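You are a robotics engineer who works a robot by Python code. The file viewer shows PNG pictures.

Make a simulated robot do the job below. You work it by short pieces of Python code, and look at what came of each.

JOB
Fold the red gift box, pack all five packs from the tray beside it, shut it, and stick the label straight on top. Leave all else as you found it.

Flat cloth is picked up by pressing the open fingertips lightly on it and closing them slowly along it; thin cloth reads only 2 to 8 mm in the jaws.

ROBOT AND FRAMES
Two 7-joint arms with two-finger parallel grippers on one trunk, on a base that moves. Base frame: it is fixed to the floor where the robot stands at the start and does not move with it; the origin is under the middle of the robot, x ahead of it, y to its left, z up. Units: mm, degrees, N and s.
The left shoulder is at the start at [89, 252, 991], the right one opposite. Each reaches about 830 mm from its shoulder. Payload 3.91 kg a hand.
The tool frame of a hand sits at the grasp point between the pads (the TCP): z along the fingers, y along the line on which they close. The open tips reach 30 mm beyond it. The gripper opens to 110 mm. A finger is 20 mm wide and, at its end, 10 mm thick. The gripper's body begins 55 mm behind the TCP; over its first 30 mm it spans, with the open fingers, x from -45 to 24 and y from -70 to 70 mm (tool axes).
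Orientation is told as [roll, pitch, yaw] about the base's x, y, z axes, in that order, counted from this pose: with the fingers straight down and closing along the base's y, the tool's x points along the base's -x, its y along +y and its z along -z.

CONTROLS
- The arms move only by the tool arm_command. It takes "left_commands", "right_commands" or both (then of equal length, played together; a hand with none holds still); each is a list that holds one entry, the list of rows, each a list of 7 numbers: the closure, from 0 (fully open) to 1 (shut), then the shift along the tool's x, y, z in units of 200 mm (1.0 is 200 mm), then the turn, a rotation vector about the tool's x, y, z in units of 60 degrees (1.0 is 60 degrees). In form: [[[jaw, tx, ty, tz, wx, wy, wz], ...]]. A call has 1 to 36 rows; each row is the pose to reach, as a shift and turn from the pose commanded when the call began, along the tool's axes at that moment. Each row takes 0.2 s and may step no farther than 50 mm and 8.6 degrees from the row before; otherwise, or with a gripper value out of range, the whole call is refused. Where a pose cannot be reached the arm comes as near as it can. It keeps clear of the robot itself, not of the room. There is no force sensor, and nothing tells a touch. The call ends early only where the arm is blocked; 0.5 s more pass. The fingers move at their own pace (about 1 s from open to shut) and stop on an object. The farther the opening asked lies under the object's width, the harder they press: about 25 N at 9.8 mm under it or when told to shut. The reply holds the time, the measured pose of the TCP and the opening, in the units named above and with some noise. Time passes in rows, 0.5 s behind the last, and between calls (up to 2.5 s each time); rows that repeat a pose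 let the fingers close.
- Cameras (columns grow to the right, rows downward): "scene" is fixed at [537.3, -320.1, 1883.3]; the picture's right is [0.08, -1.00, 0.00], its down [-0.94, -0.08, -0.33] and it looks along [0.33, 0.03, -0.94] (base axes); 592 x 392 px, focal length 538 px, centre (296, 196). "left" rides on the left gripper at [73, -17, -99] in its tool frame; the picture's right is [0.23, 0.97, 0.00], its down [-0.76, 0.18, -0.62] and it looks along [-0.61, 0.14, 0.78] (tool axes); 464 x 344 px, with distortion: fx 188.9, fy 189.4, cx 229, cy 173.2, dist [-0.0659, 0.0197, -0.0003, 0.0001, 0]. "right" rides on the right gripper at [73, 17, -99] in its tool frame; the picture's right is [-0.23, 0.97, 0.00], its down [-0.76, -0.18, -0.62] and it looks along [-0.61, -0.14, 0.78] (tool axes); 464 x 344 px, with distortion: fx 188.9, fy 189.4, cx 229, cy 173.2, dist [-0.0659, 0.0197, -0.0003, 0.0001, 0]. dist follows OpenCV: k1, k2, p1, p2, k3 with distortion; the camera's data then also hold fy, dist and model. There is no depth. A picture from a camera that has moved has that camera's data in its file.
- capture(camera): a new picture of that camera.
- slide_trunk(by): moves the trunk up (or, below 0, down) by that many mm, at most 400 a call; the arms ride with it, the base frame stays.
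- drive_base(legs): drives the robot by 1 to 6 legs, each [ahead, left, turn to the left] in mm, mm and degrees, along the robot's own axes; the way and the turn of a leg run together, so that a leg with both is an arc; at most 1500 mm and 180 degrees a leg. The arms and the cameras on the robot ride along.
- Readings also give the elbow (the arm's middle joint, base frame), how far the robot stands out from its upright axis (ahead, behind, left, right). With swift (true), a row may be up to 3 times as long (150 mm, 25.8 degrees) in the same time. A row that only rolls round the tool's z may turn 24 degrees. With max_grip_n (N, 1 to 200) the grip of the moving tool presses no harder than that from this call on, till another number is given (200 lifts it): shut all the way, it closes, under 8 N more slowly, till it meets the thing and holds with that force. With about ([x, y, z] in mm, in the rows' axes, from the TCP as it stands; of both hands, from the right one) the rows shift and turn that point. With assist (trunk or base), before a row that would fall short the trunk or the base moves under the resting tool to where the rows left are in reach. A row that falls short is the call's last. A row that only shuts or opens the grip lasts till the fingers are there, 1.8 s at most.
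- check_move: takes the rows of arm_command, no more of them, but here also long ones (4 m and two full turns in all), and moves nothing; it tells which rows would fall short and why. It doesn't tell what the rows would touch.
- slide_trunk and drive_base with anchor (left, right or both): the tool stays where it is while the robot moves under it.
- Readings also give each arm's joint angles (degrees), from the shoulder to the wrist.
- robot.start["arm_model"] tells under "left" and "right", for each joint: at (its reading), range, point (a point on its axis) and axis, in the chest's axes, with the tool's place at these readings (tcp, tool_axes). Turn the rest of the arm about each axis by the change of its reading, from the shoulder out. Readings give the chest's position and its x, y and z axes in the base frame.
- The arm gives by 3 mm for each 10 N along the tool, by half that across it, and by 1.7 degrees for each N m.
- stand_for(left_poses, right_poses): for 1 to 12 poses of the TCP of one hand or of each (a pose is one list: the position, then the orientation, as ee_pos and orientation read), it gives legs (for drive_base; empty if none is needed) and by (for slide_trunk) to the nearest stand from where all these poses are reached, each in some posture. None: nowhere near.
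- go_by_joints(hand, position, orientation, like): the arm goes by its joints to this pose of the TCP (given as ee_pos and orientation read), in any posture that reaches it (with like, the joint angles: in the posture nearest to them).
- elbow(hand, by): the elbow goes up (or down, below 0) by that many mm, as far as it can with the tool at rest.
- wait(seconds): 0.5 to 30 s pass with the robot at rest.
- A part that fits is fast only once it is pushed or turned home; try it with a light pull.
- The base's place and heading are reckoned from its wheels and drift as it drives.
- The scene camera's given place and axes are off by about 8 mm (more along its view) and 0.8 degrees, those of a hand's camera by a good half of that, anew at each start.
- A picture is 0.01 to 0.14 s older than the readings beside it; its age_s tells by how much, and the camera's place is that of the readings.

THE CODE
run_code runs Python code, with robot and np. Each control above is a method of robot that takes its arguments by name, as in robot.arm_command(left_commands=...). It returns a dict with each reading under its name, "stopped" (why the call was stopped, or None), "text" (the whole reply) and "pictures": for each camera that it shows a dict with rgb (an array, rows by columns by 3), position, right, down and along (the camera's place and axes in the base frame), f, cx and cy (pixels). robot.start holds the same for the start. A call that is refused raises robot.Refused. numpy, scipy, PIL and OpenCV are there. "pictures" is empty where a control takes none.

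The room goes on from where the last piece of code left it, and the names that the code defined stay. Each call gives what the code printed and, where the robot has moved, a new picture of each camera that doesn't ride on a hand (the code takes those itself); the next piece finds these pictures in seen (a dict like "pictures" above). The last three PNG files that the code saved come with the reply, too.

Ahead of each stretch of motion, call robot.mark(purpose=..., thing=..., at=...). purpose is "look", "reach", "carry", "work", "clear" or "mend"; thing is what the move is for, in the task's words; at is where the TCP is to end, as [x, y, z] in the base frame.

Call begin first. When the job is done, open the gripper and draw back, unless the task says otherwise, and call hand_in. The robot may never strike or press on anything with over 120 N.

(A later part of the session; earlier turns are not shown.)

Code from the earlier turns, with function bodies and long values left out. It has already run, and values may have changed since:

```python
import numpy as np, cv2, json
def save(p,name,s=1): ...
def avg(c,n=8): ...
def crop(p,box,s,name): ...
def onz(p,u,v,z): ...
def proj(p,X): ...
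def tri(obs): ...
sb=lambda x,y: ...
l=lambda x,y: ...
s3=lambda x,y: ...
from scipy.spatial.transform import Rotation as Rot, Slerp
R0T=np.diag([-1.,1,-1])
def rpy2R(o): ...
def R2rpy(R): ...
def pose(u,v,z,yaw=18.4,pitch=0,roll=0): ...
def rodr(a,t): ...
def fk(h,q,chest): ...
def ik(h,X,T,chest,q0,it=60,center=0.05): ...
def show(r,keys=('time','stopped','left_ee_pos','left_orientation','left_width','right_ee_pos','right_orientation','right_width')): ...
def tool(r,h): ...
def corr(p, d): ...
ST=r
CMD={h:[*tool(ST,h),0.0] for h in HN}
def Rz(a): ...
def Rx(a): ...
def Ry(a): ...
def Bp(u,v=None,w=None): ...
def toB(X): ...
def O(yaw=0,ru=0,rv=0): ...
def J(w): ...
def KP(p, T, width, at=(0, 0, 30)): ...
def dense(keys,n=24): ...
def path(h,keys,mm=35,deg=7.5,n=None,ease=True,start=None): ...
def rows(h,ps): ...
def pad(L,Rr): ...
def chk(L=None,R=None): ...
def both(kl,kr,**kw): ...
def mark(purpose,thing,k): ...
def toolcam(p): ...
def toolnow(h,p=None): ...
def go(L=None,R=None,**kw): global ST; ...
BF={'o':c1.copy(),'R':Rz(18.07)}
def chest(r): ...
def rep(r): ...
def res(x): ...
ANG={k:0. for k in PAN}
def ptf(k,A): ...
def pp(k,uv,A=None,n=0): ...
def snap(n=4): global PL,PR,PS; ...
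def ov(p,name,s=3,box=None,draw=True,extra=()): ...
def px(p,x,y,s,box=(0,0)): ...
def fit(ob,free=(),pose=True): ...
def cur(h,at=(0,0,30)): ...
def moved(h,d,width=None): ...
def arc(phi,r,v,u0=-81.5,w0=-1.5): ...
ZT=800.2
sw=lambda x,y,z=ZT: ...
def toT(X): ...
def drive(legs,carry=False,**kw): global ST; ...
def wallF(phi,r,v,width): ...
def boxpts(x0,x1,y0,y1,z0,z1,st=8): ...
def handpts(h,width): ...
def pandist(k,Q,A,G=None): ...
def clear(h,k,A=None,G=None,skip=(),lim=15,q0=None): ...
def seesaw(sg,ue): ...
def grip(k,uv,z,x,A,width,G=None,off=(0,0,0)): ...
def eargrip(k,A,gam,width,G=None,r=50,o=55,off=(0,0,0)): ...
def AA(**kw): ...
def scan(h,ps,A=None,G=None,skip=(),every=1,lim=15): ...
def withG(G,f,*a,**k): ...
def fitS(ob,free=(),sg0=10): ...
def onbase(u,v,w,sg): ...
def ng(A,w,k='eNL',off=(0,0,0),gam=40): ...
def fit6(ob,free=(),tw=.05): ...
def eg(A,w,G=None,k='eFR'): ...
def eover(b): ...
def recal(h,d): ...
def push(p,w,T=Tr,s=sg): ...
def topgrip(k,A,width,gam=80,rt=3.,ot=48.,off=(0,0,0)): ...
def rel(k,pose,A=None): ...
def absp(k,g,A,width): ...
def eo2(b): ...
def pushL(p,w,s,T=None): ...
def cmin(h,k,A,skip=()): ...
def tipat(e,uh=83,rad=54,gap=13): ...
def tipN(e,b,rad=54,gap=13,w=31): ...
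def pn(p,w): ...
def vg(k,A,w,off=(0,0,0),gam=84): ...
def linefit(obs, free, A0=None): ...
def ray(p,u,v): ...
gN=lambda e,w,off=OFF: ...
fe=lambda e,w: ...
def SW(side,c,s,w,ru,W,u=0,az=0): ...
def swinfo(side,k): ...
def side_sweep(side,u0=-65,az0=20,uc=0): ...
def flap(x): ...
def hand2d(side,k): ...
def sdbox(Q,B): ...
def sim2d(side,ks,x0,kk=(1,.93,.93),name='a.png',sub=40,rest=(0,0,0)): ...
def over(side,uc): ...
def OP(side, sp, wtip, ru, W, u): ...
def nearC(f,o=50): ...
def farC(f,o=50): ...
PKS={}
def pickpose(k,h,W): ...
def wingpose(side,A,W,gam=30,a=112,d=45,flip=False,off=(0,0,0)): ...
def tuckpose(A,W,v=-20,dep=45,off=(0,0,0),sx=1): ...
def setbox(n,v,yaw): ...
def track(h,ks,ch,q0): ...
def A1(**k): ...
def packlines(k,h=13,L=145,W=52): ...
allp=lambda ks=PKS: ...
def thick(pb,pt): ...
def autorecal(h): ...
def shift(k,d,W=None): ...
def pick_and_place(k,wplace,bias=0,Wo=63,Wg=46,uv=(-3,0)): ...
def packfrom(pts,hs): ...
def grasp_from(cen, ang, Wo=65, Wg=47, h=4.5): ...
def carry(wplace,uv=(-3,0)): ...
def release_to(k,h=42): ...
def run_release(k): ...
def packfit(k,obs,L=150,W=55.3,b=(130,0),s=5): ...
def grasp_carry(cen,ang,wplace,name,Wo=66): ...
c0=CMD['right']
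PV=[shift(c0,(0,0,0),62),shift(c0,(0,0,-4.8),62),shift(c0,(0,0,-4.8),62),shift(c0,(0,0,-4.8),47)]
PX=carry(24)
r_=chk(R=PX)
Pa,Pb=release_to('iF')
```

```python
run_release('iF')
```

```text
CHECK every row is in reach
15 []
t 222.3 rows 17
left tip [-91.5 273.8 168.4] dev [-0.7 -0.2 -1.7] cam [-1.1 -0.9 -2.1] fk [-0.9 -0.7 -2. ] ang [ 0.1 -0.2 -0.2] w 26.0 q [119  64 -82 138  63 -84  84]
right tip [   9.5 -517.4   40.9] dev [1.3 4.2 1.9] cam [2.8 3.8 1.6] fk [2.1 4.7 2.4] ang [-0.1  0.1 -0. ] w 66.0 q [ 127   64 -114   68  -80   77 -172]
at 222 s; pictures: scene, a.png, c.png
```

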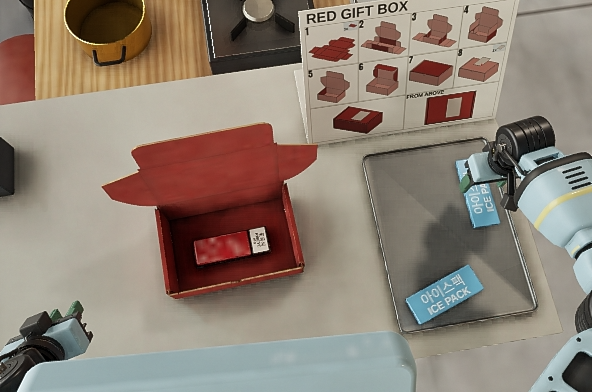

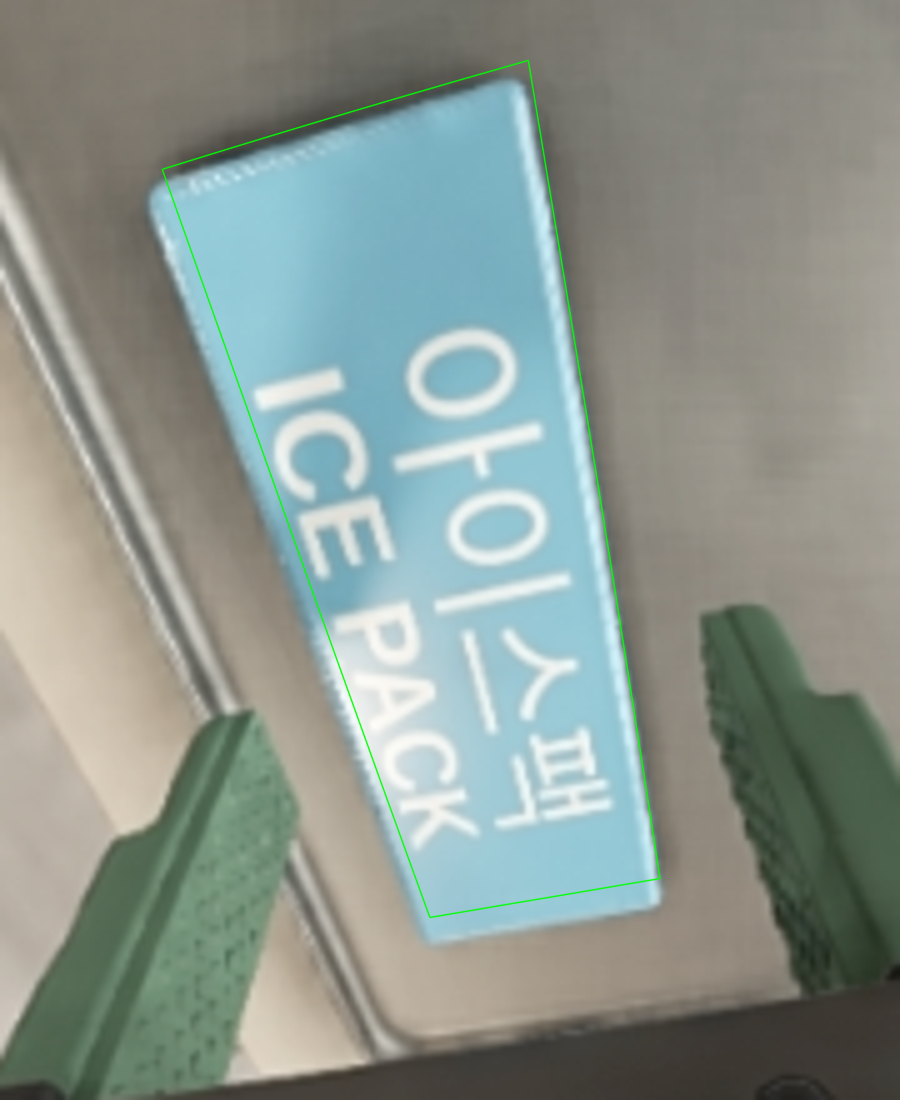

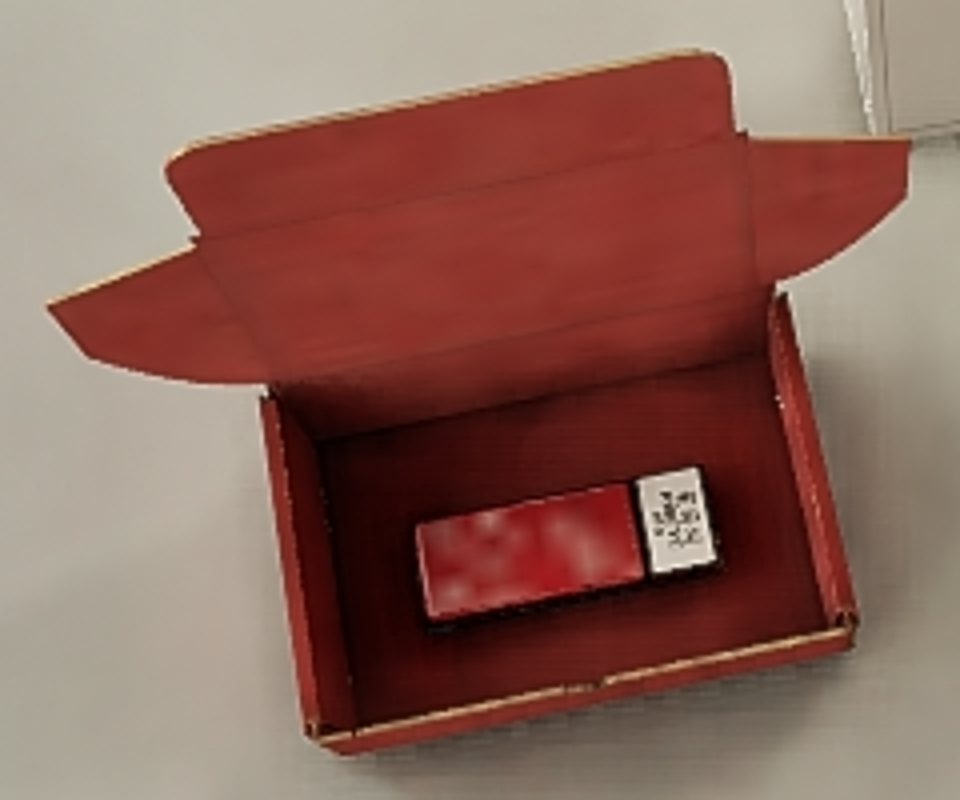

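```python
cen,ang=packfit('iF',[((1,-1,8),(145,188)),((1,1,7),(523,72)),((-1,-1,10),(428,946)),((-1,1,10),(664,908))])
PKS['iF']=[cen[:2],ang]
PW=grasp_from(cen,ang,Wo=63,h=4)
mark('reach','ice pack in the tray',PW[-1]);n=len(PW)-4
go(R=PW[:n])
snap(8);q=dict(PR);ov(q,'a.png',5,(130,0,310,220),draw=False,extra=packlines('iF',8,150,55))
```

```text
pack [ 940.3 -678.5   14.1] was [ 938.5 -678.2] 13.7 res [ 0.1 -0.  -0.1  0.2 -0.1 -0.   0.  -0.5]
shift [  0.3  -5.4 -39.8] turn 0.2
t 223.2 rows 2
left tip [-91.5 273.4 167.9] dev [-0.7 -0.5 -2.1] cam [-1.1 -1.2 -2.4] fk [ 0.1 -0.4 -2.5] ang [-0.1  0.  -0.4] w 26.0 q [119  64 -83 138  62 -84  84]
right tip [   7.  -525.6   15.6] dev [0.1 1.3 2.4] cam [ 0.5  1.9 -0.8] fk [1.7 2.8 1.3] ang [-0.2  0.2 -0.2] w 63.2 q [ 110   64  -92   67  -90   80 -173]
at 223 s; pictures: scene, a.png
```

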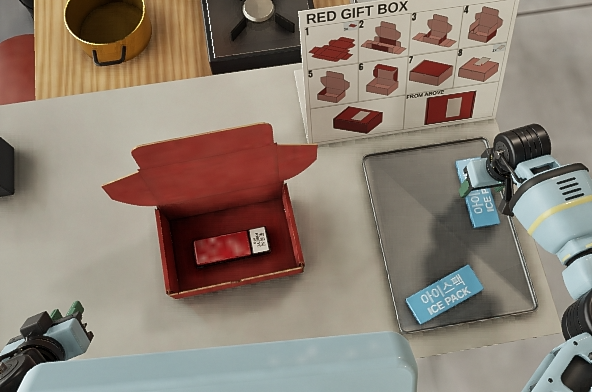

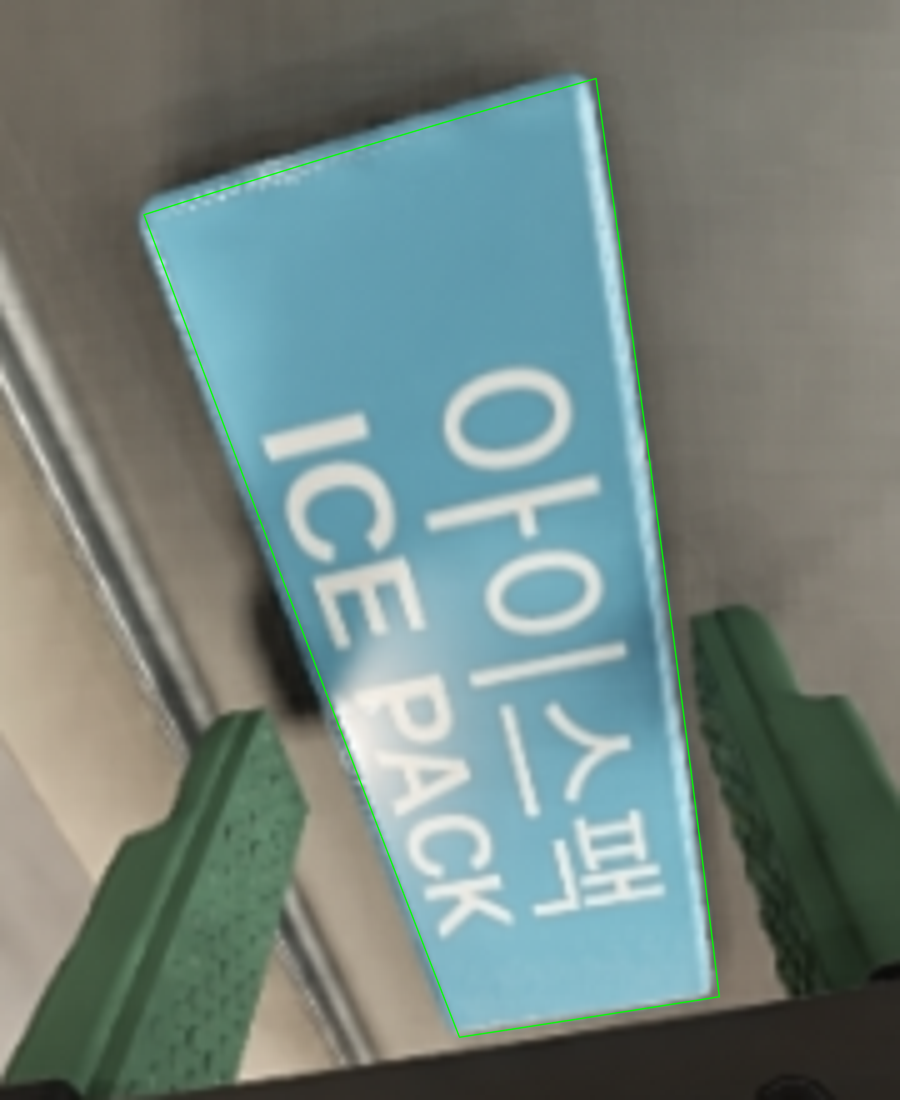

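```python
cen,ang=packfit('iF',[((1,-1,7),(135,207)),((1,1,6),(589,66)),((-1,-1,10),(455,1037)),((-1,1,10),(715,996))])
Xc,Tc=toolnow('right');print(Tc.T@(cen-Xc))
PW=grasp_from(cen,ang,Wo=63,h=3.8)[-4:]
mark('reach','ice pack in the tray',PW[-1]);r=go(R=PW)
PX=carry(34.5)
r_=chk(R=PX);print(len(PX),[s for s in (clear('right',k,lim=14) for k in PX[2:-2]) if s!='{}'])
if abs(r['right_width']-55)<2.5 and toB(tool(r,'right')[0])[2]<35 and 'every row is in reach' in r_['text']:
    mark('carry','ice pack',PX[-1]);go(R=PX)
snap(4);ov(PR,'b.png',2,draw=False)
```

```text
pack [ 939.2 -679.4   14.2] was [ 940.3 -678.5] 14.1 res [ 0.1 -0.6 -0.3  0.1 -0.2  0.7  0.6  0.7]
[-1.2  2.2 43.4]
shift [  0.7   1.6 -13.2] turn 0.4
STOPPED None ['right hand out of reach, approached as far as the arm can: row 1 (row 1: joint 7 at its end (1 is at the shoulder); short by 8.0 mm and 1.0 degrees)']
t 223.8 rows 4
left tip [-91.5 273.9 168.1] dev [-0.7 -0.1 -2. ] cam [-1.  -0.9 -2.4] fk [-1.6 -0.9  0.1] ang [ 0.  -0.2 -0.3] w 26.0 q [119  64 -82 138  63 -84  84]
right tip [   7.1 -523.5   12.9] dev [-1.   2.2 12.9] cam [0.1 0.4 9.8] fk [-1.3  1.1 13.2] ang [-0.3  0.1 -0.5] w 63.2 q [ 112   64  -96   67  -88   79 -173]
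CHECK every row is in reach
20 []
at 224 s; pictures: scene, b.png
```

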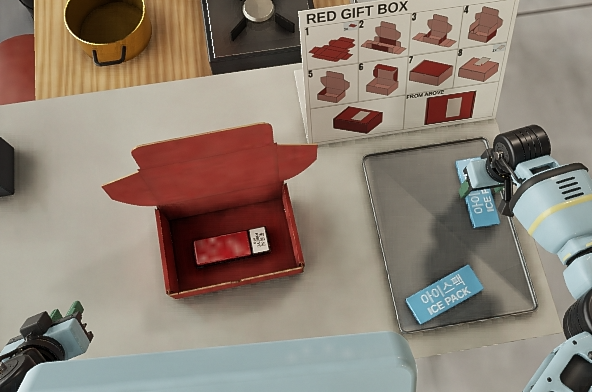

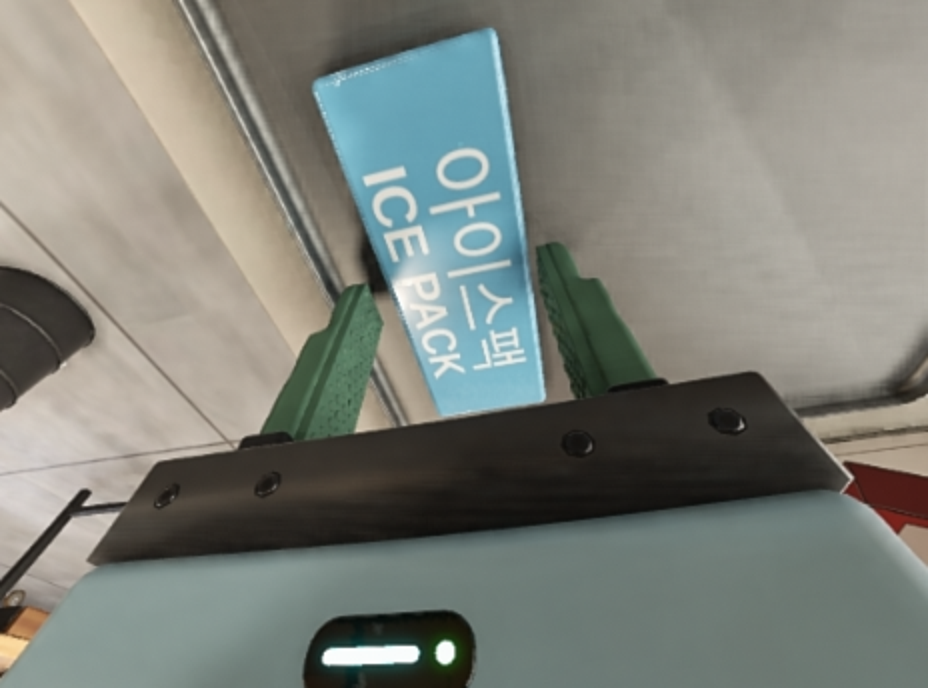

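```python
def resync(h,W=None):
    X,T=toolnow(h);X2,T2=tool(ST,h);X3,T3,_,_=fk(h,ST[h+'_joint angles'],chest(ST))
    CMD[h]=[(X+X2+X3)/3,Rot.from_matrix([T2,T3]).mean().as_matrix(),CMD[h][2] if W is None else J(W)]
resync('right',63)
snap(8)
cen,ang=packfit('iF',[((1,-1,7),(311,82)),((1,1,6),(496,26)),((-1,-1,10),(440,417)),((-1,1,10),(547,401))],b=(0,0),s=2)
Xc,Tc=toolnow('right');print(Tc.T@(cen-Xc))
c0=CMD['right'];p=c0[0].copy();p[:2]+=(cen-Xc)[:2]-.5*Tc[:2,1];p[2]=ZT+4+30;T=Rz(ang-3.5)@R0T
g=[p,T,J(63)];print((p-c0[0]).round(1))
PW=[[(p+c0[0])/2+[0,0,4],T,J(63)],shift(g,(0,0,3)),g,g,shift(g,(0,0,0),47)]
r_=chk(R=PW+[shift(g,(0,0,40),47)])
```

```text
pack [ 940.  -679.7   14.1] was [ 940.3 -678.5] 14.1 res [-0.1 -0.4 -0.2 -0.3  0.3  1.3  0.1  1.2]
[-1.   2.  40.8]
[  0.6   1.4 -11. ]
CHECK every row is in reach
at 224 s; pictures: scene
```

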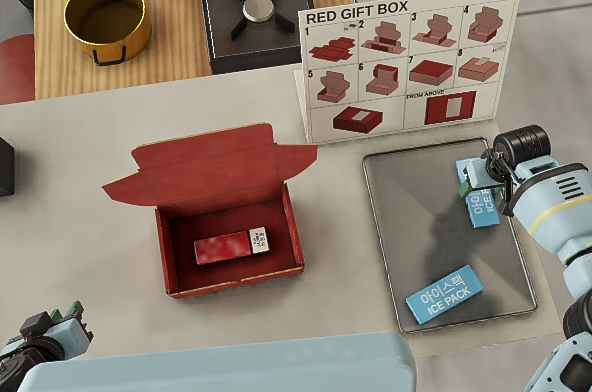

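```python
mark('reach','ice pack in the tray',PW[-1]);r=go(R=PW[:1])
d=autorecal('right');print(d)
if abs(d[2])<4 and np.abs(d[:2]).max()<3:
    r=go(R=PW[1:])
snap(4);ov(PR,'b.png',2,draw=False)
```

```text
t 224.2 rows 1
left tip [-91.4 273.6 168.1] dev [-0.7 -0.3 -2. ] cam [-1.  -1.  -2.3] fk [-1.8 -1.  -0.5] ang [ 0.  -0.2 -0.4] w 26.0 q [119  64 -82 138  63 -84  84]
right tip [   8.1 -523.4   11.2] dev [0.2 0.4 0.7] cam [ 0.3  0.3 -2.2] fk [-0.9 -0.   0.8] ang [-0.2  0.   0. ] w 63.2 q [ 112   64  -96   67  -88   78 -170]
[-0.1  0.2 -0.2]
t 225.4 rows 4
left tip [-91.6 273.7 168. ] dev [-0.8 -0.3 -2. ] cam [-1.1 -0.9 -2.4] fk [-1.8 -1.  -0.4] ang [ 0.  -0.1 -0.4] w 26.0 q [119  64 -82 138  63 -84  84]
right tip [   7.8 -522.5    2. ] dev [-0.5  0.7  1. ] cam [-0.6  0.3 -1.8] fk [-0.9  0.6  2. ] ang [-0.3  0.  -0.3] w 56.2 q [ 111   64  -96   66  -88   78 -169]
at 225 s; pictures: scene, b.png
```

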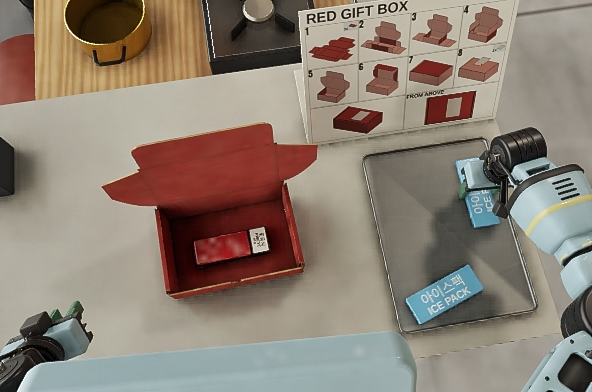

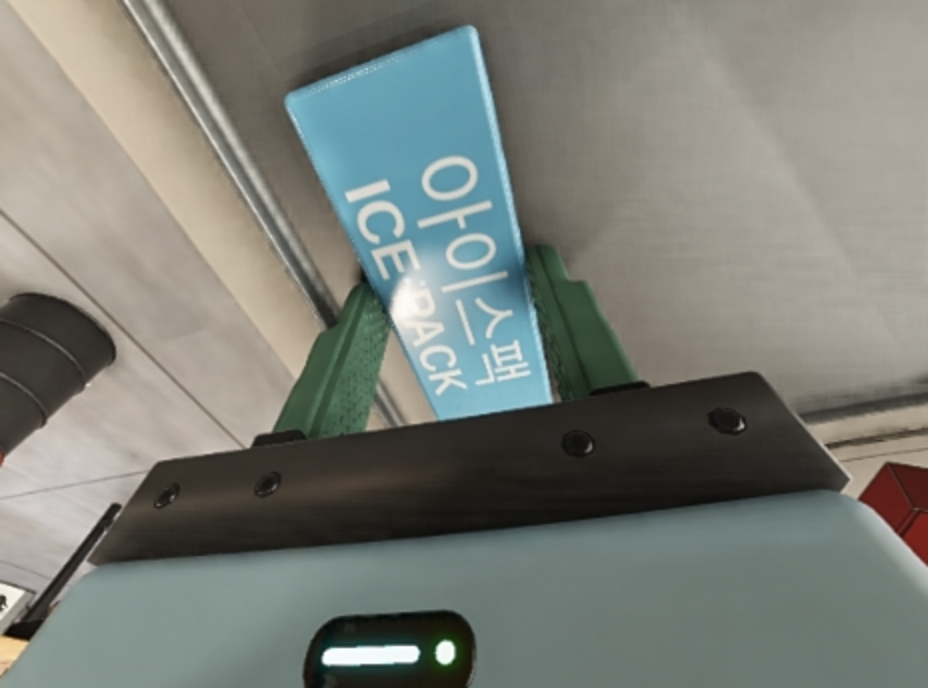

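```python
Tp=O(-92.5);PX=carry(35,uv=(-2,2))
r_=chk(R=PX);print(len(PX),[s for s in (clear('right',k,lim=14) for k in PX[2:-2]) if s!='{}'])
if 'every row is in reach' in r_['text']:
    mark('carry','ice pack',PX[-1]);go(R=PX)
    snap(4);ov(PR,'b.png',2,draw=False)
```

```text
CHECK every row is in reach
20 []
t 229.9 rows 20
left tip [-91.4 273.5 168.1] dev [-0.7 -0.4 -2. ] cam [-1.1 -1.1 -2.3] fk [-2.   0.4 -1.6] ang [ 0.  -0.2 -0.4] w 26.0 q [119  64 -82 138  63 -84  84]
right tip [-2.8  2.3 34.1] dev [-0.9  0.3 -0.9] cam [ 1.  -0.3 -3.1] fk [-0.4  0.2 -0.7] ang [-0.1 -0.2 -0. ] w 56.2 q [116  13 -96  78 -92  83 -19]
at 230 s; pictures: scene, b.png
```

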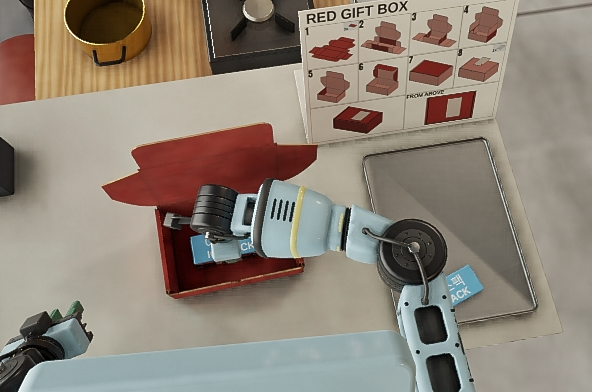

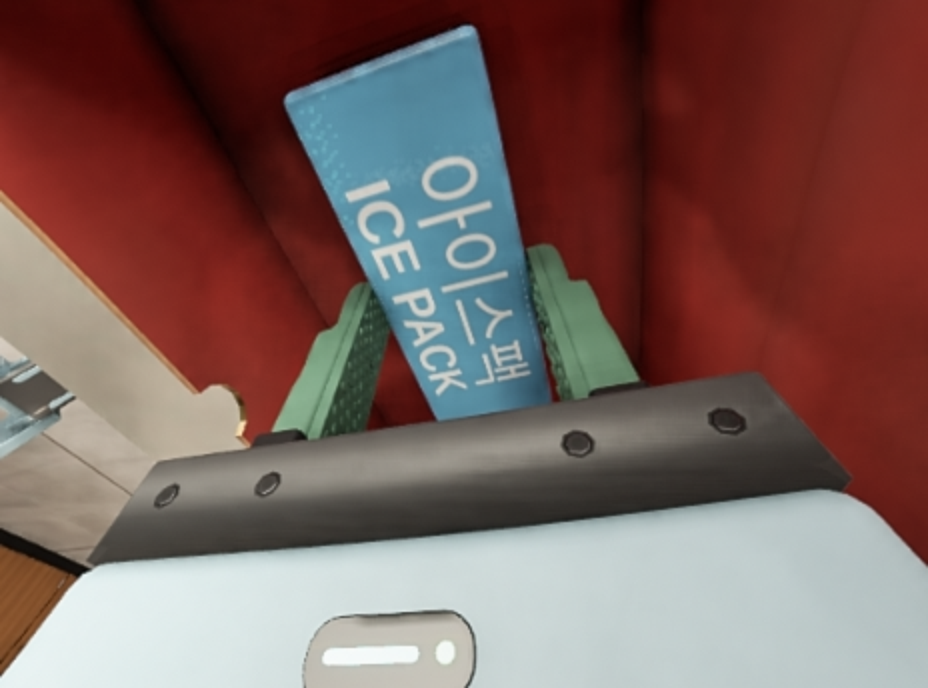

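```python
mark('carry','ice pack',moved('right',(0,0,-2.2)));go(R=[moved('right',(0,0,-2.2))])
run_release('iN')
```

```text
t 230.4 rows 1
left tip [-91.5 273.7 167.9] dev [-0.7 -0.3 -2.1] cam [-1.1 -1.  -2.5] fk [-2.   0.4 -1.6] ang [ 0.  -0.1 -0.3] w 26.0 q [119  64 -82 138  63 -84  84]
right tip [-2.7  1.9 32.3] dev [-0.8 -0.  -0.5] cam [-0.9 -0.5 -2.9] fk [-1.4  0.6 -0.8] ang [-0.1 -0.1 -0.1] w 56.2 q [116  13 -96  78 -92  83 -19]
CHECK every row is in reach
13 []
t 234.1 rows 15
left tip [-91.5 273.9 167.9] dev [-0.7 -0.1 -2.1] cam [-1.  -0.9 -2.5] fk [-0.5 -1.  -2.1] ang [ 0.  -0.1 -0.3] w 26.0 q [119  64 -82 138  63 -84  84]
right tip [-183.5 -393.4   37.5] dev [-0.7  0.7 -1.5] cam [-0.9 -1.6 -3.5] fk [-0.4 -0.  -2.3] ang [-0.1 -0.2  0.2] w 66.0 q [114  90 -96 128 -97  81 -65]
at 234 s; pictures: scene, a.png, c.png
```

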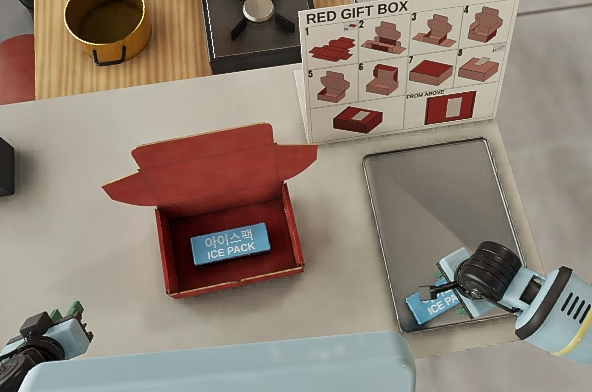

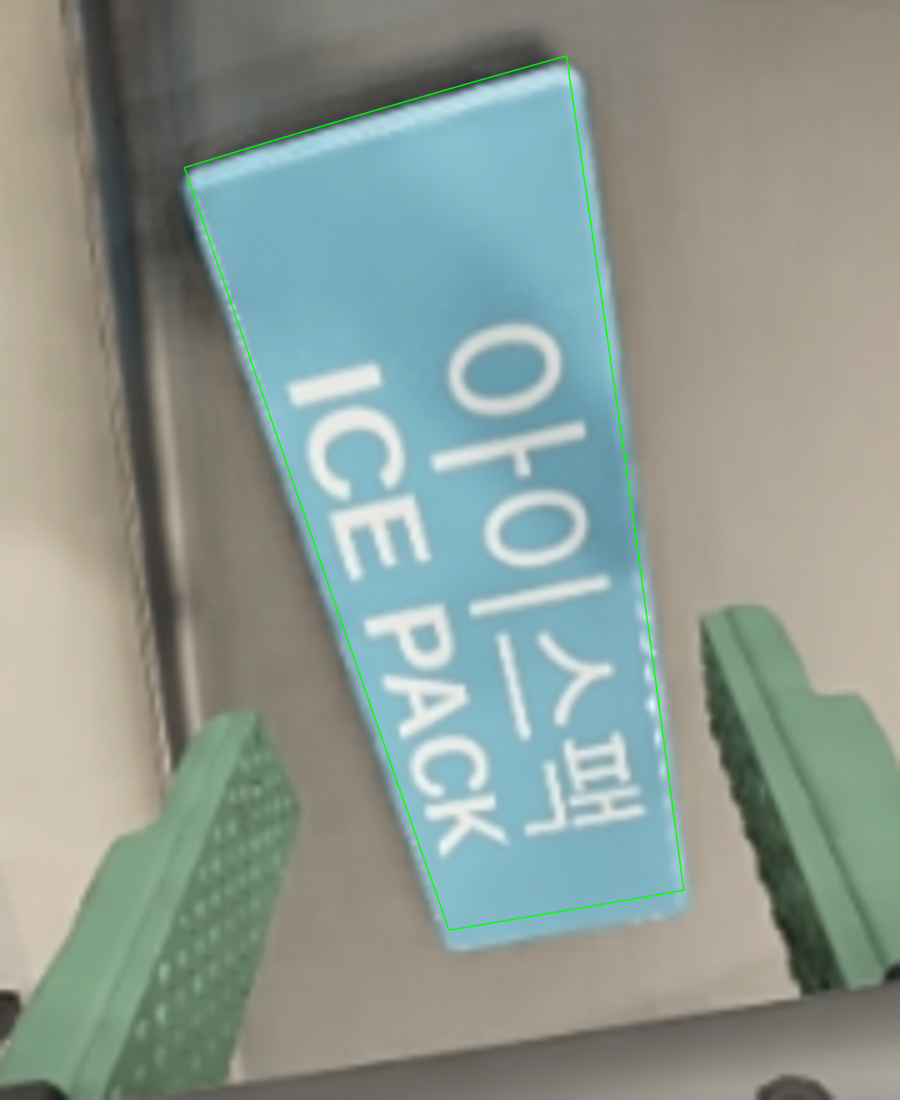

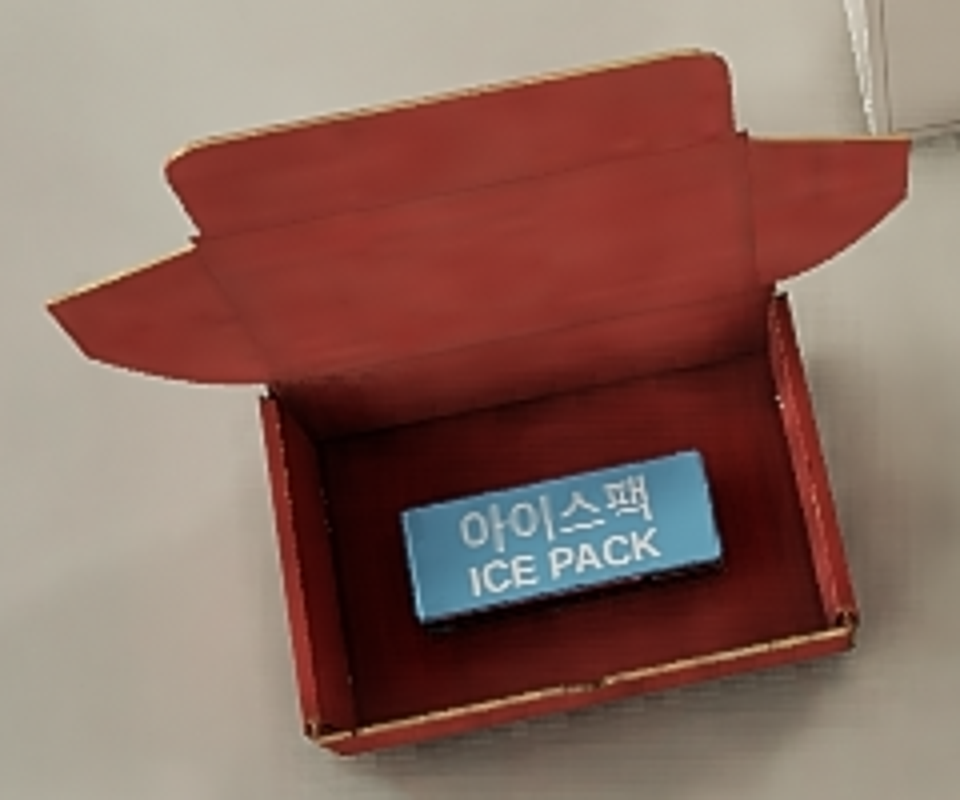

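```python
Tp=O(-90);grasp_from.__defaults__=(65,47,3.2);carry.__defaults__=((-2.5,1.5),)
cen,ang=packfit('iN',[((1,-1,8),(181,177)),((1,1,8),(581,57)),((-1,-1,10),(446,954)),((-1,1,10),(692,913))])
grasp_carry(cen,ang,43,'ice pack')
```

```text
pack [ 720.5 -609.   -57.8] was [ 719.4 -608.8] -57.6 res [-0.  -0.8 -0.3  0.4  0.7  0.3 -0.   0.6]
shift [  1.    1.2 -36.3] turn -0.5
CHECK every row is in reach
t 235.5 rows 5
left tip [-91.5 273.6 168.1] dev [-0.8 -0.3 -2. ] cam [-1.1 -0.9 -2.3] fk [-0.7 -0.8 -2.1] ang [-0.  -0.3 -0.4] w 26.0 q [119  64 -82 138  63 -84  84]
right tip [-182.8 -393.6    0.5] dev [-1.2 -0.4 -2.2] cam [-1.3 -0.7 -3.2] fk [-0.8 -0.1 -1.5] ang [-0.1 -0.1  0. ] w 55.3 q [ 110   88  -99  126 -101   76  -64]
t 239.3 rows 16
left tip [-91.4 273.6 168.1] dev [-0.7 -0.3 -2. ] cam [-1.  -1.  -2.4] fk [-2.1 -0.9 -2.8] ang [-0.1 -0.2 -0.4] w 26.0 q [119  64 -82 138  63 -84  84]
right tip [-3.8  1.7 41.3] dev [-1.3  0.1 -1.7] cam [-1.2  0.4 -3. ] fk [-2.1 -0.9 -1.5] ang [ 0.2 -0.  -0.1] w 55.3 q [116  13 -95  79 -91  84 -22]
at 239 s; pictures: scene, b.png
```

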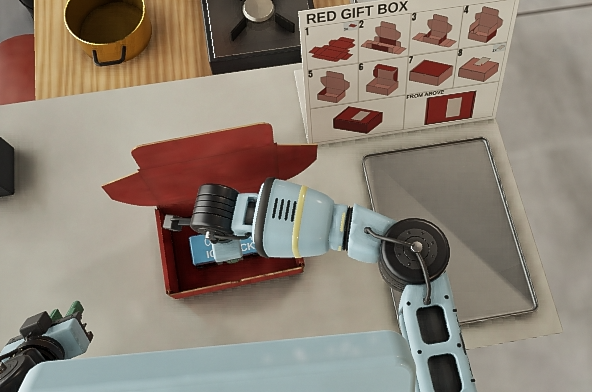

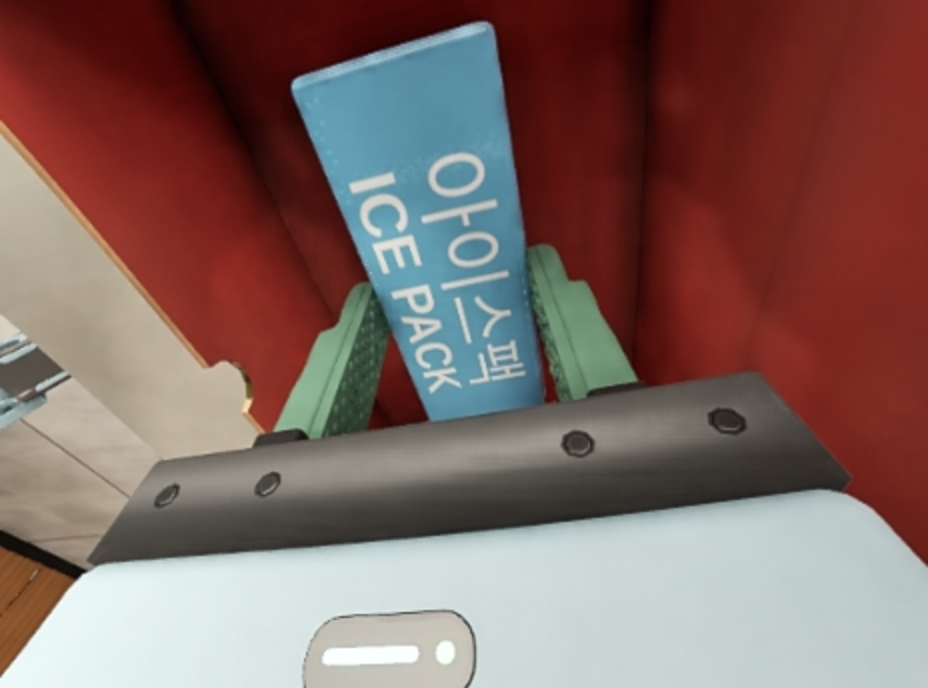

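```python
A0=AA(lid=0,tuck=0,wL=0,wR=0);GA=20;AW=106
def wp(side,A,W,off=(0,0,0)): return wingpose(side,A,W,gam=GA,a=AW,d=45,flip=(side=='R'),off=off)
print('left dev',autorecal('left'))
Pa=[moved('right',(0,0,0),66),moved('right',(0,0,7),66)]
preR=wp('R',A0,26,(0,0,-46));preL=wp('L',A0,26,(0,0,-46))
print(toB(preR[0]+30*preR[1][:,2]),toB(preL[0]+30*preL[1][:,2]))
kr=[KP((-5,-8,100),Tp,60),KP((0,-110,185),O(-90,10,0),40),shift(preR,BF['R']@[-50,0,8]),preR]
kl=[shift(preL,BF['R']@[-75,25,8]),preL]
nR=len(path('right',kr,start=Pa[-1],mm=38))+2;nL=len(path('left',kl,mm=38));n=max(nR,nL);print(nR,nL)
RR=Pa+path('right',kr,start=Pa[-1],n=n-2,mm=38);LL=path('left',kl,n=n,mm=38)
def wing_fold(side):
    P=[wp(side,A1(**{'w'+side:t}),0) for t in np.r_[3,np.linspace(9,100,13)]]
    return P+[wp(side,A1(**{'w'+side:100,'lid':l}),0) for l in (3,8,14,20,26,32,38,42)]
Aw=[A1(wL=t,wR=t) for t in np.r_[3,np.linspace(9,100,13)]]+[A1(wL=100,wR=100,lid=l) for l in (3,8,14,20,26,32,38,42)]
for h,s,P in (('right','R',RR),('left','L',LL)):
    F=[[k[0],k[1],J(3)] for k in wing_fold(s)]
    scan(h,P+[wp(s,A0,26)]+F,A=[A0]*(len(P)+1)+Aw,skip=('w'+s,),every=6,lim=14)
chk(L=LL+[wp('L',A0,26)]+wing_fold('L')[::2],R=RR+[wp('R',A0,26)]+wing_fold('R')[::2])
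```

```text
left dev [-1.3 -0.7 -2.4]
[  98.7 -176.7  228.1] [ 98.7 176.7 228.1]
12 17
r 0 {} q[118  13 -97  78 -90  83 -22] err0 mg32
r 6 {} q[128  24 -96  87 -79  84 -25] err0 mg31
r 12 {} q[133  38 -93  79 -66  88 -45] err0 mg27
r 18 {} q[130  30 -97  59 -63  86 -55] err0 mg29
r 24 {} q[129  39 -90  86 -82  79   8] err0 mg36
r 30 {} q[133  31 -95  91 -92  86  65] err0 mg29
r 36 {} q[ 131   36 -102  121 -125   85  103] err0 mg23
r 39 {} q[ 141   28 -126  132 -146   84  131] err0 mg12
l 0 {} q[120  64 -82 137  65 -82  79] err0 mg7
l 6 {} q[120  57 -76 114  89 -75  19] err0 mg30
l 12 {} q[128  39 -83  81 111 -89 -37] err0 mg26
l 18 {} q[126  17 -90  47 113 -90 -58] err0 mg25
l 24 {} q[126  28 -86  79  96 -81   6] err0 mg34
l 30 {} q[131  20 -93  83  87 -86  63] err0 mg29
l 36 {} q[128  26 -98 114  54 -85 100] err0 mg30
l 39 {} q[ 123   26 -105  125   29  -92  114] err0 mg19
CHECK every row is in reach
at 239 s; pictures: scene
```

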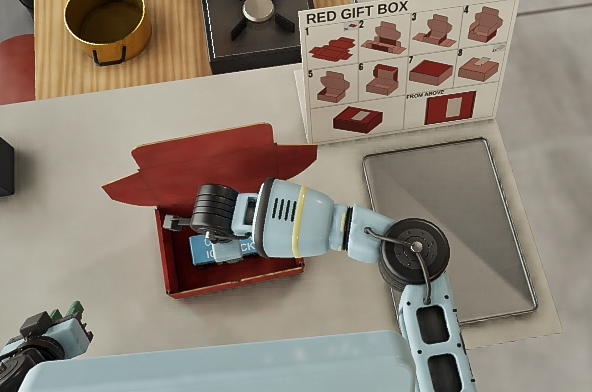

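```python
mark('reach','wings of the lid',wp('R',A0,26))
go(L=LL,R=RR)
snap(8);ov(PL,'a.png',2);ov(PR,'b.png',2);ov(PS,'c.png',3.5,(60,60,360,310))
```

```text
t 244.1 rows 17
left tip [ 95.  174.8 227.1] dev [-3.7 -2.  -1. ] cam [-3.7 -3.4  0.3] fk [-4.  -2.   0.7] ang [ 0.1 -0.1 -0.1] w 26.0 q [125  15 -78  40 104 -99 -63]
right tip [  96.5 -176.2  225.5] dev [-2.3  0.6 -2.5] cam [-1.8  0.3 -3.6] fk [-1.4  1.6 -2.5] ang [-0.2 -0.3  0. ] w 25.9 q [125  29 -79  53 -74  98 -58]
at 244 s; pictures: scene, a.png, b.png, c.png
```

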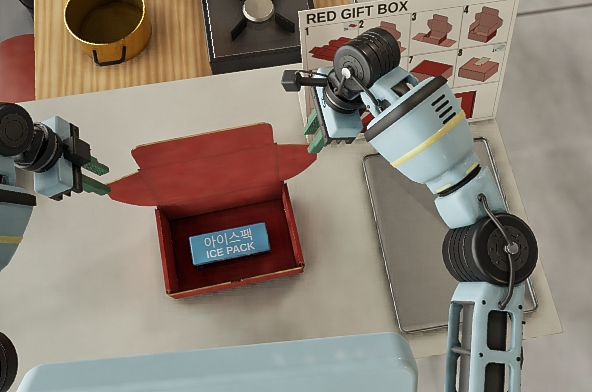

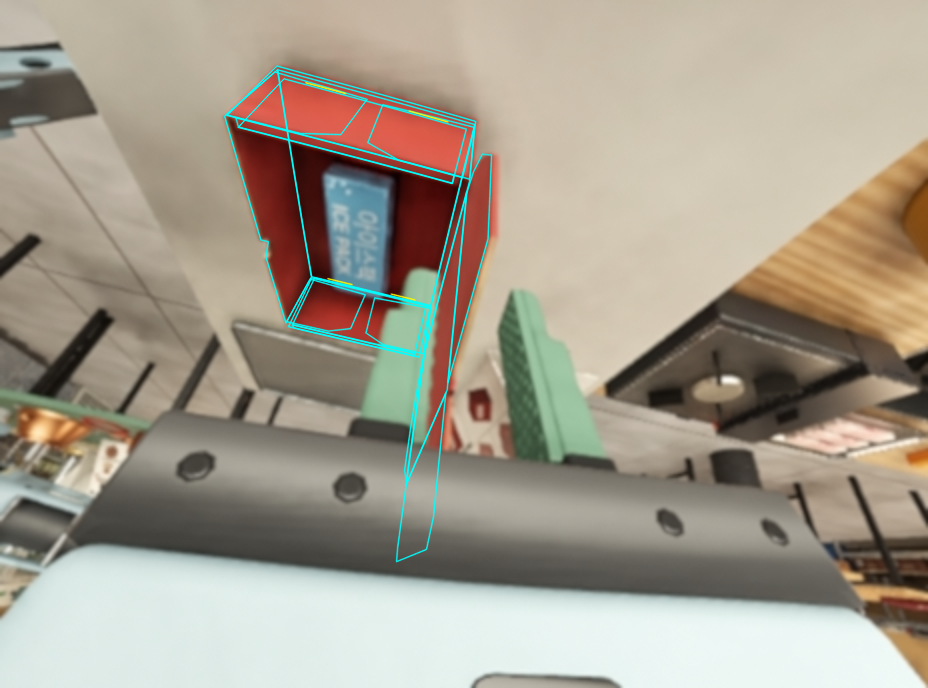

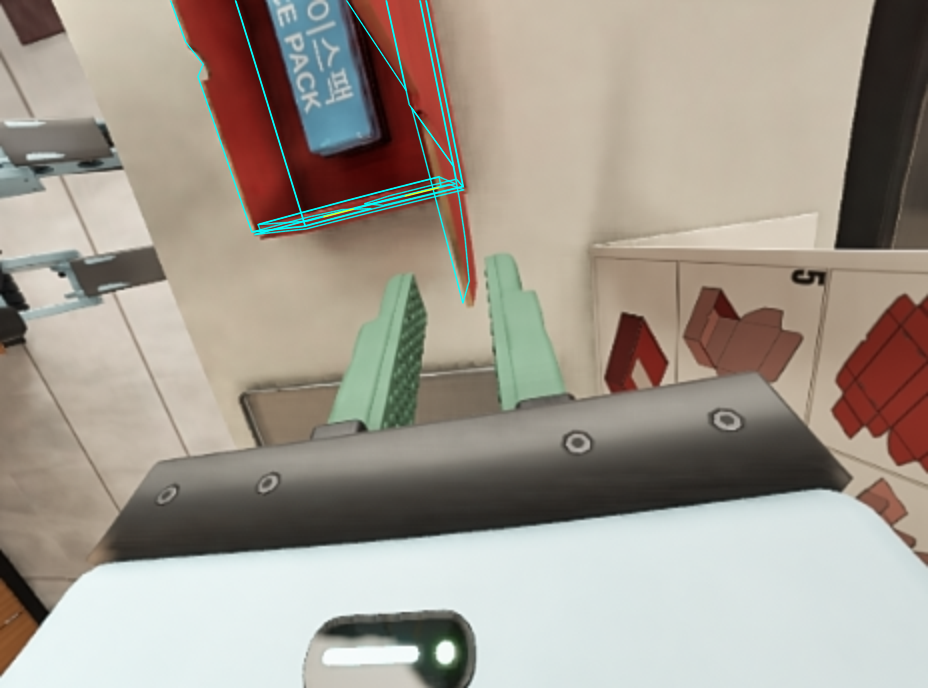

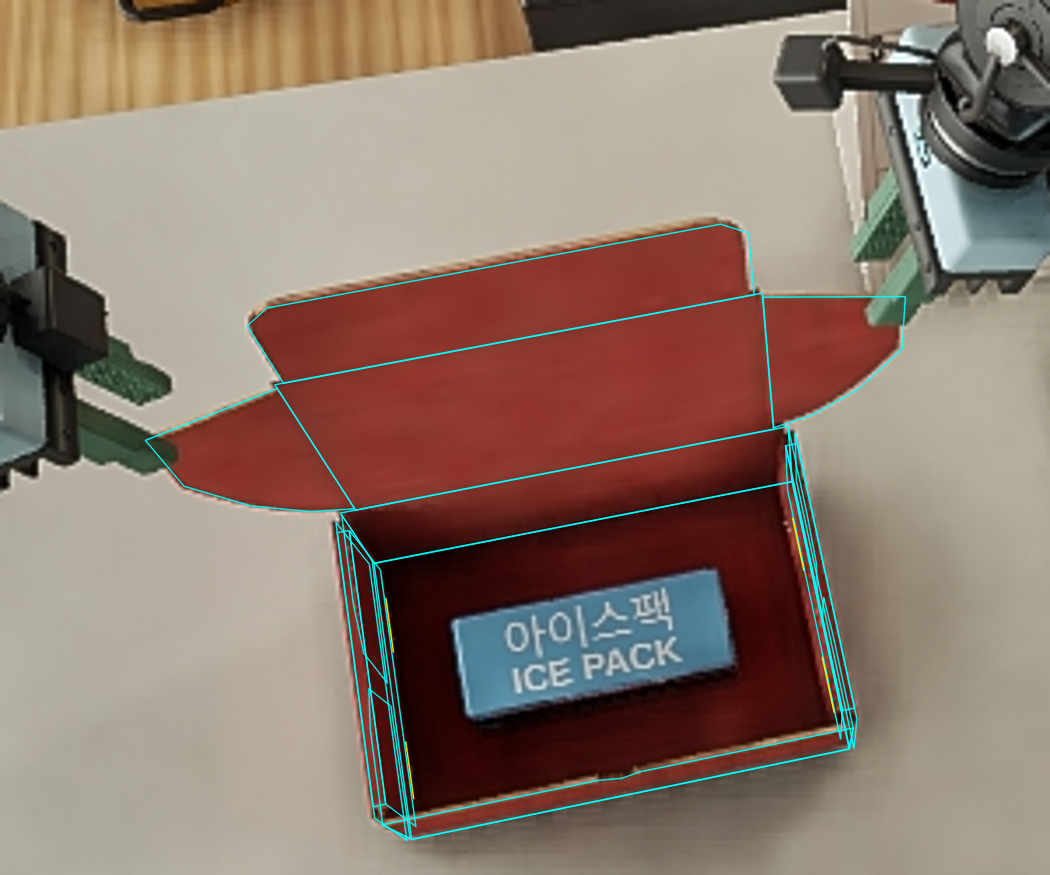

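```python
print(autorecal('left'),autorecal('right'))
P={s:[wp(s,A0,26,(0,0,z)) for z in (-36,-18,-5,0,0)]+[wp(s,A0,0)] for s in 'LR'}
mark('reach','wings of the lid',P['R'][-1]);r=go(L=P['L'],R=P['R'])
if max(abs(r['left_width']-3),abs(r['right_width']-3))<1.2:
    F={s:wing_fold(s)[:14] for s in 'LR'}
    mark('work','wings of the lid',F['R'][-1]);go(L=F['L'],R=F['R'])
    ANG.update(wL=100,wR=100)
snap(8);ov(PL,'a.png',2);ov(PR,'b.png',2);ov(PS,'c.png',3.5,(60,60,360,310))
```

```text
[-3.8 -2.5 -0. ] [-1.8  0.8 -2.9]
t 246.0 rows 6
left tip [ 98.4 162.9 187.2] dev [2.8 1.8 2.3] cam [2.3 0.4 0.2] fk [1.7 2.4 1.5] ang [ 0.2  0.  -0.3] w 2.5 q [121  15 -78  42 102 -96 -62]
right tip [  95.4 -160.9  185. ] dev [-0.3  0.3  0.1] cam [ 1.4  0.3 -0.1] fk [0.2 0.7 1. ] ang [-0.3 -0.1  0.2] w 2.2 q [121  29 -80  56 -76  94 -57]
t 249.2 rows 14
left tip [ 51.1 111.5 190. ] dev [1.3 1.9 1.9] cam [3.  1.7 0.7] fk [2.1 1.9 1.5] ang [ 0.  -0.1 -0.3] w 2.5 q [129  18 -91  81  84 -89  70]
right tip [  51.8 -109.1  189.7] dev [2.  0.5 1.6] cam [1.9 1.  1. ] fk [1.3 1.6 0.9] ang [ 0.1 -0.1  0.2] w 2.2 q [130  28 -92  90 -96  90  73]
at 249 s; pictures: scene, a.png, b.png, c.png
```

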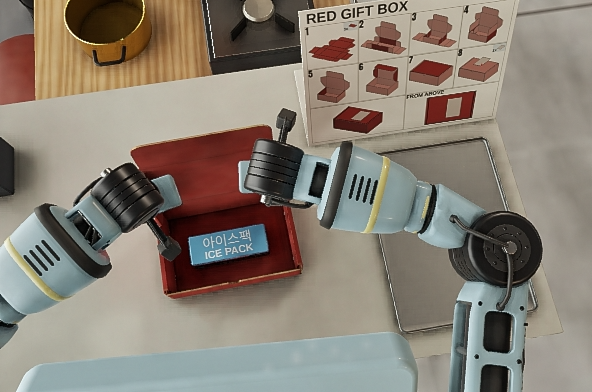

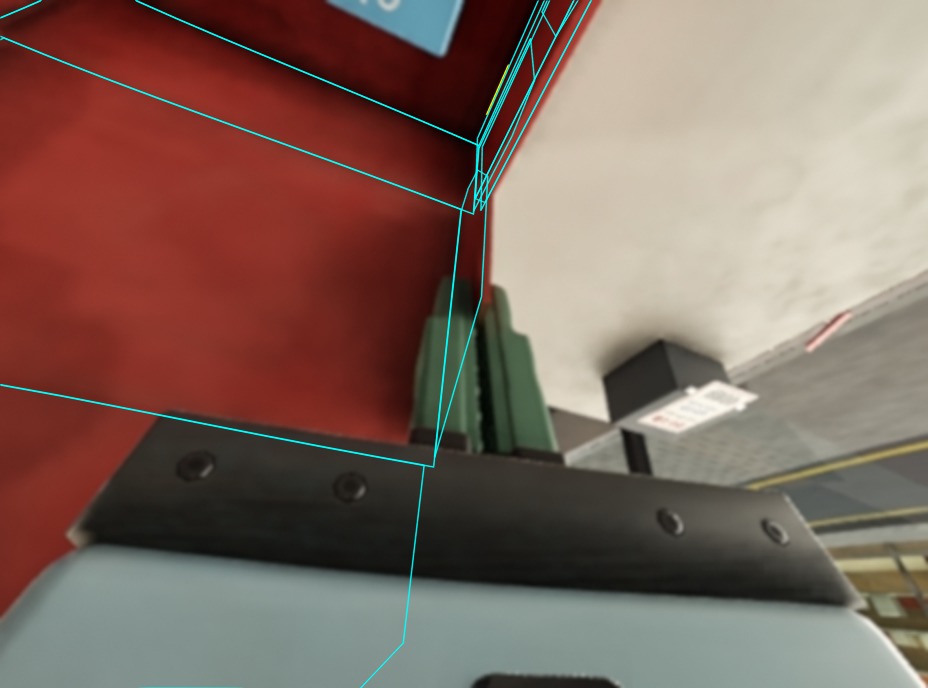

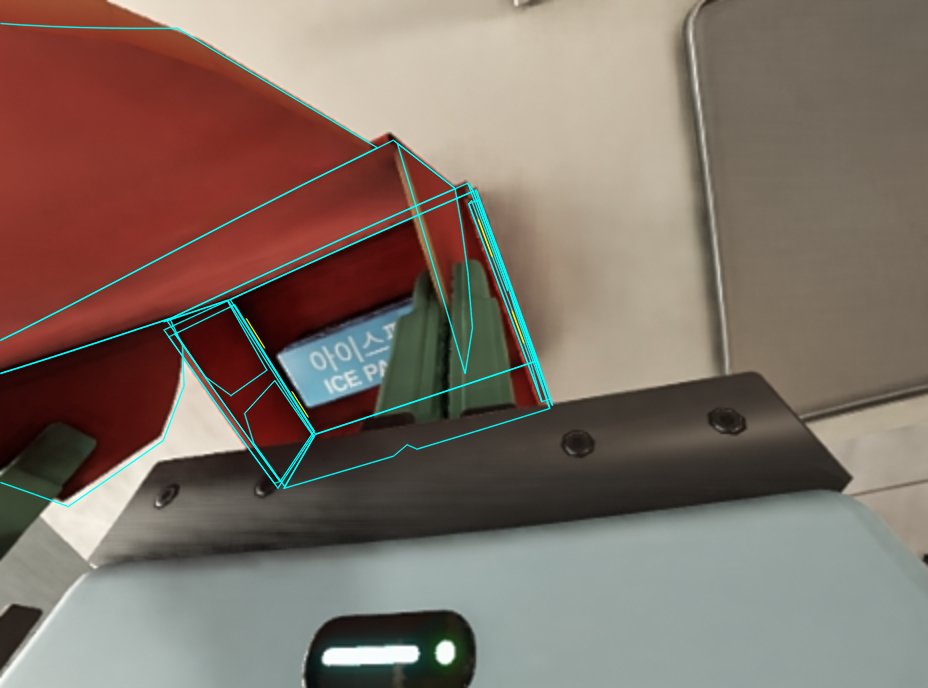

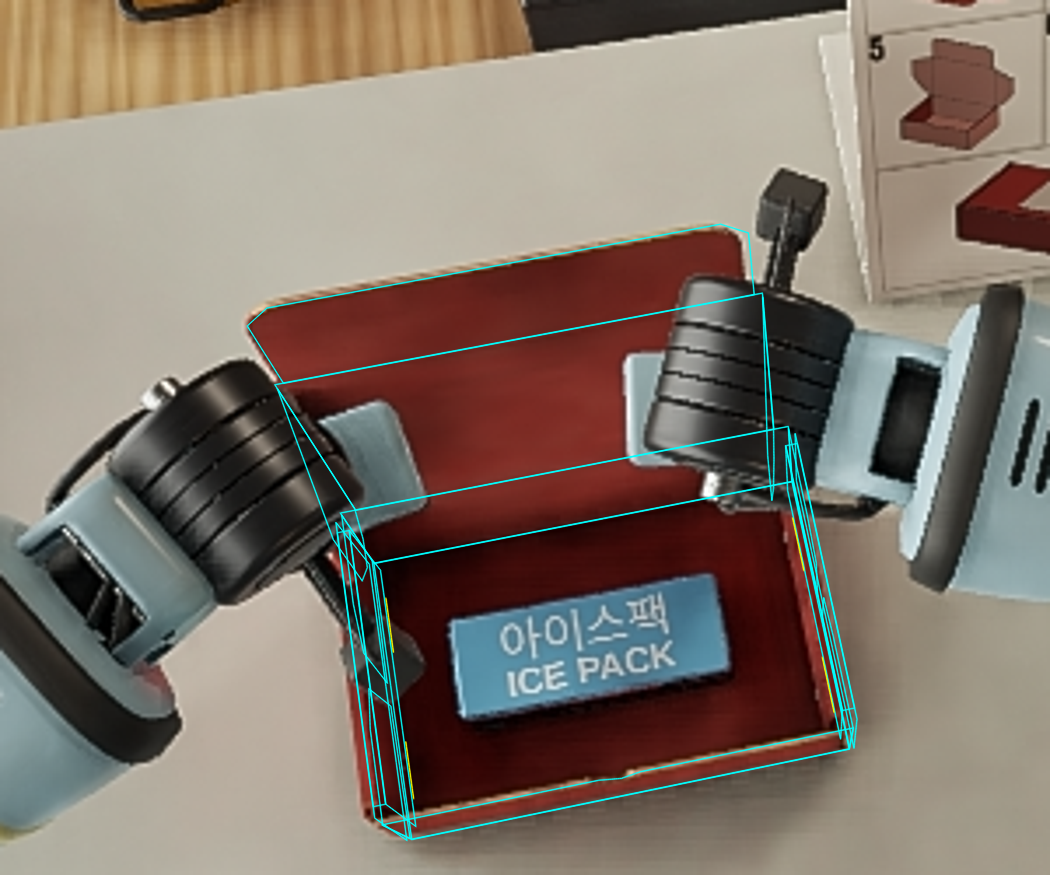

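```python
PLd2=PL
BF['o']=Bp(-.7,2.5,0);BF['R']=Rz(-.4)@BF['R']
def about_lid(k,ang,W=None,H_=(85.5,0,77)):
    c=Bp(*H_);R=BF['R']@Ry(-ang)@BF['R'].T
    return [c+R@(k[0]-c),R@k[1],k[2] if W is None else J(W)]
ls=(2,6,11,17,23,29,35,40,42)
FL=[about_lid(CMD['left'],l) for l in ls];FR=[about_lid(CMD['right'],l) for l in ls]
print(toB(FL[-1][0]+30*FL[-1][1][:,2]))
r_=chk(L=FL,R=FR)
if 'every row is in reach' in r_['text']:
    mark('work','lid of the box',FR[-1]);go(L=FL,R=FR)
    ANG.update(lid=42)
    snap(8);ov(PL,'a.png',2);ov(PR,'b.png',2);ov(PS,'c.png',3.5,(60,90,360,340))
```

```text
[-15.5 107.5 135.6]
CHECK every row is in reach
t 251.3 rows 9
left tip [-13.2 111.8 137.3] dev [2.2 4.6 1.6] cam [1.2 2.7 0.5] fk [1.  3.4 1.5] ang [ 0.1 -0.1 -0.9] w 2.5 q [ 125   26 -108  126   29  -90  116]
right tip [ -15.9 -109.6  139.2] dev [-1.7  2.1  2.4] cam [0.2 1.8 1.8] fk [-0.8  1.7  1.6] ang [-0.2 -0.2  0.4] w 2.2 q [ 126   34 -109  132 -151   94  117]
at 251 s; pictures: scene, a.png, b.png, c.png
```

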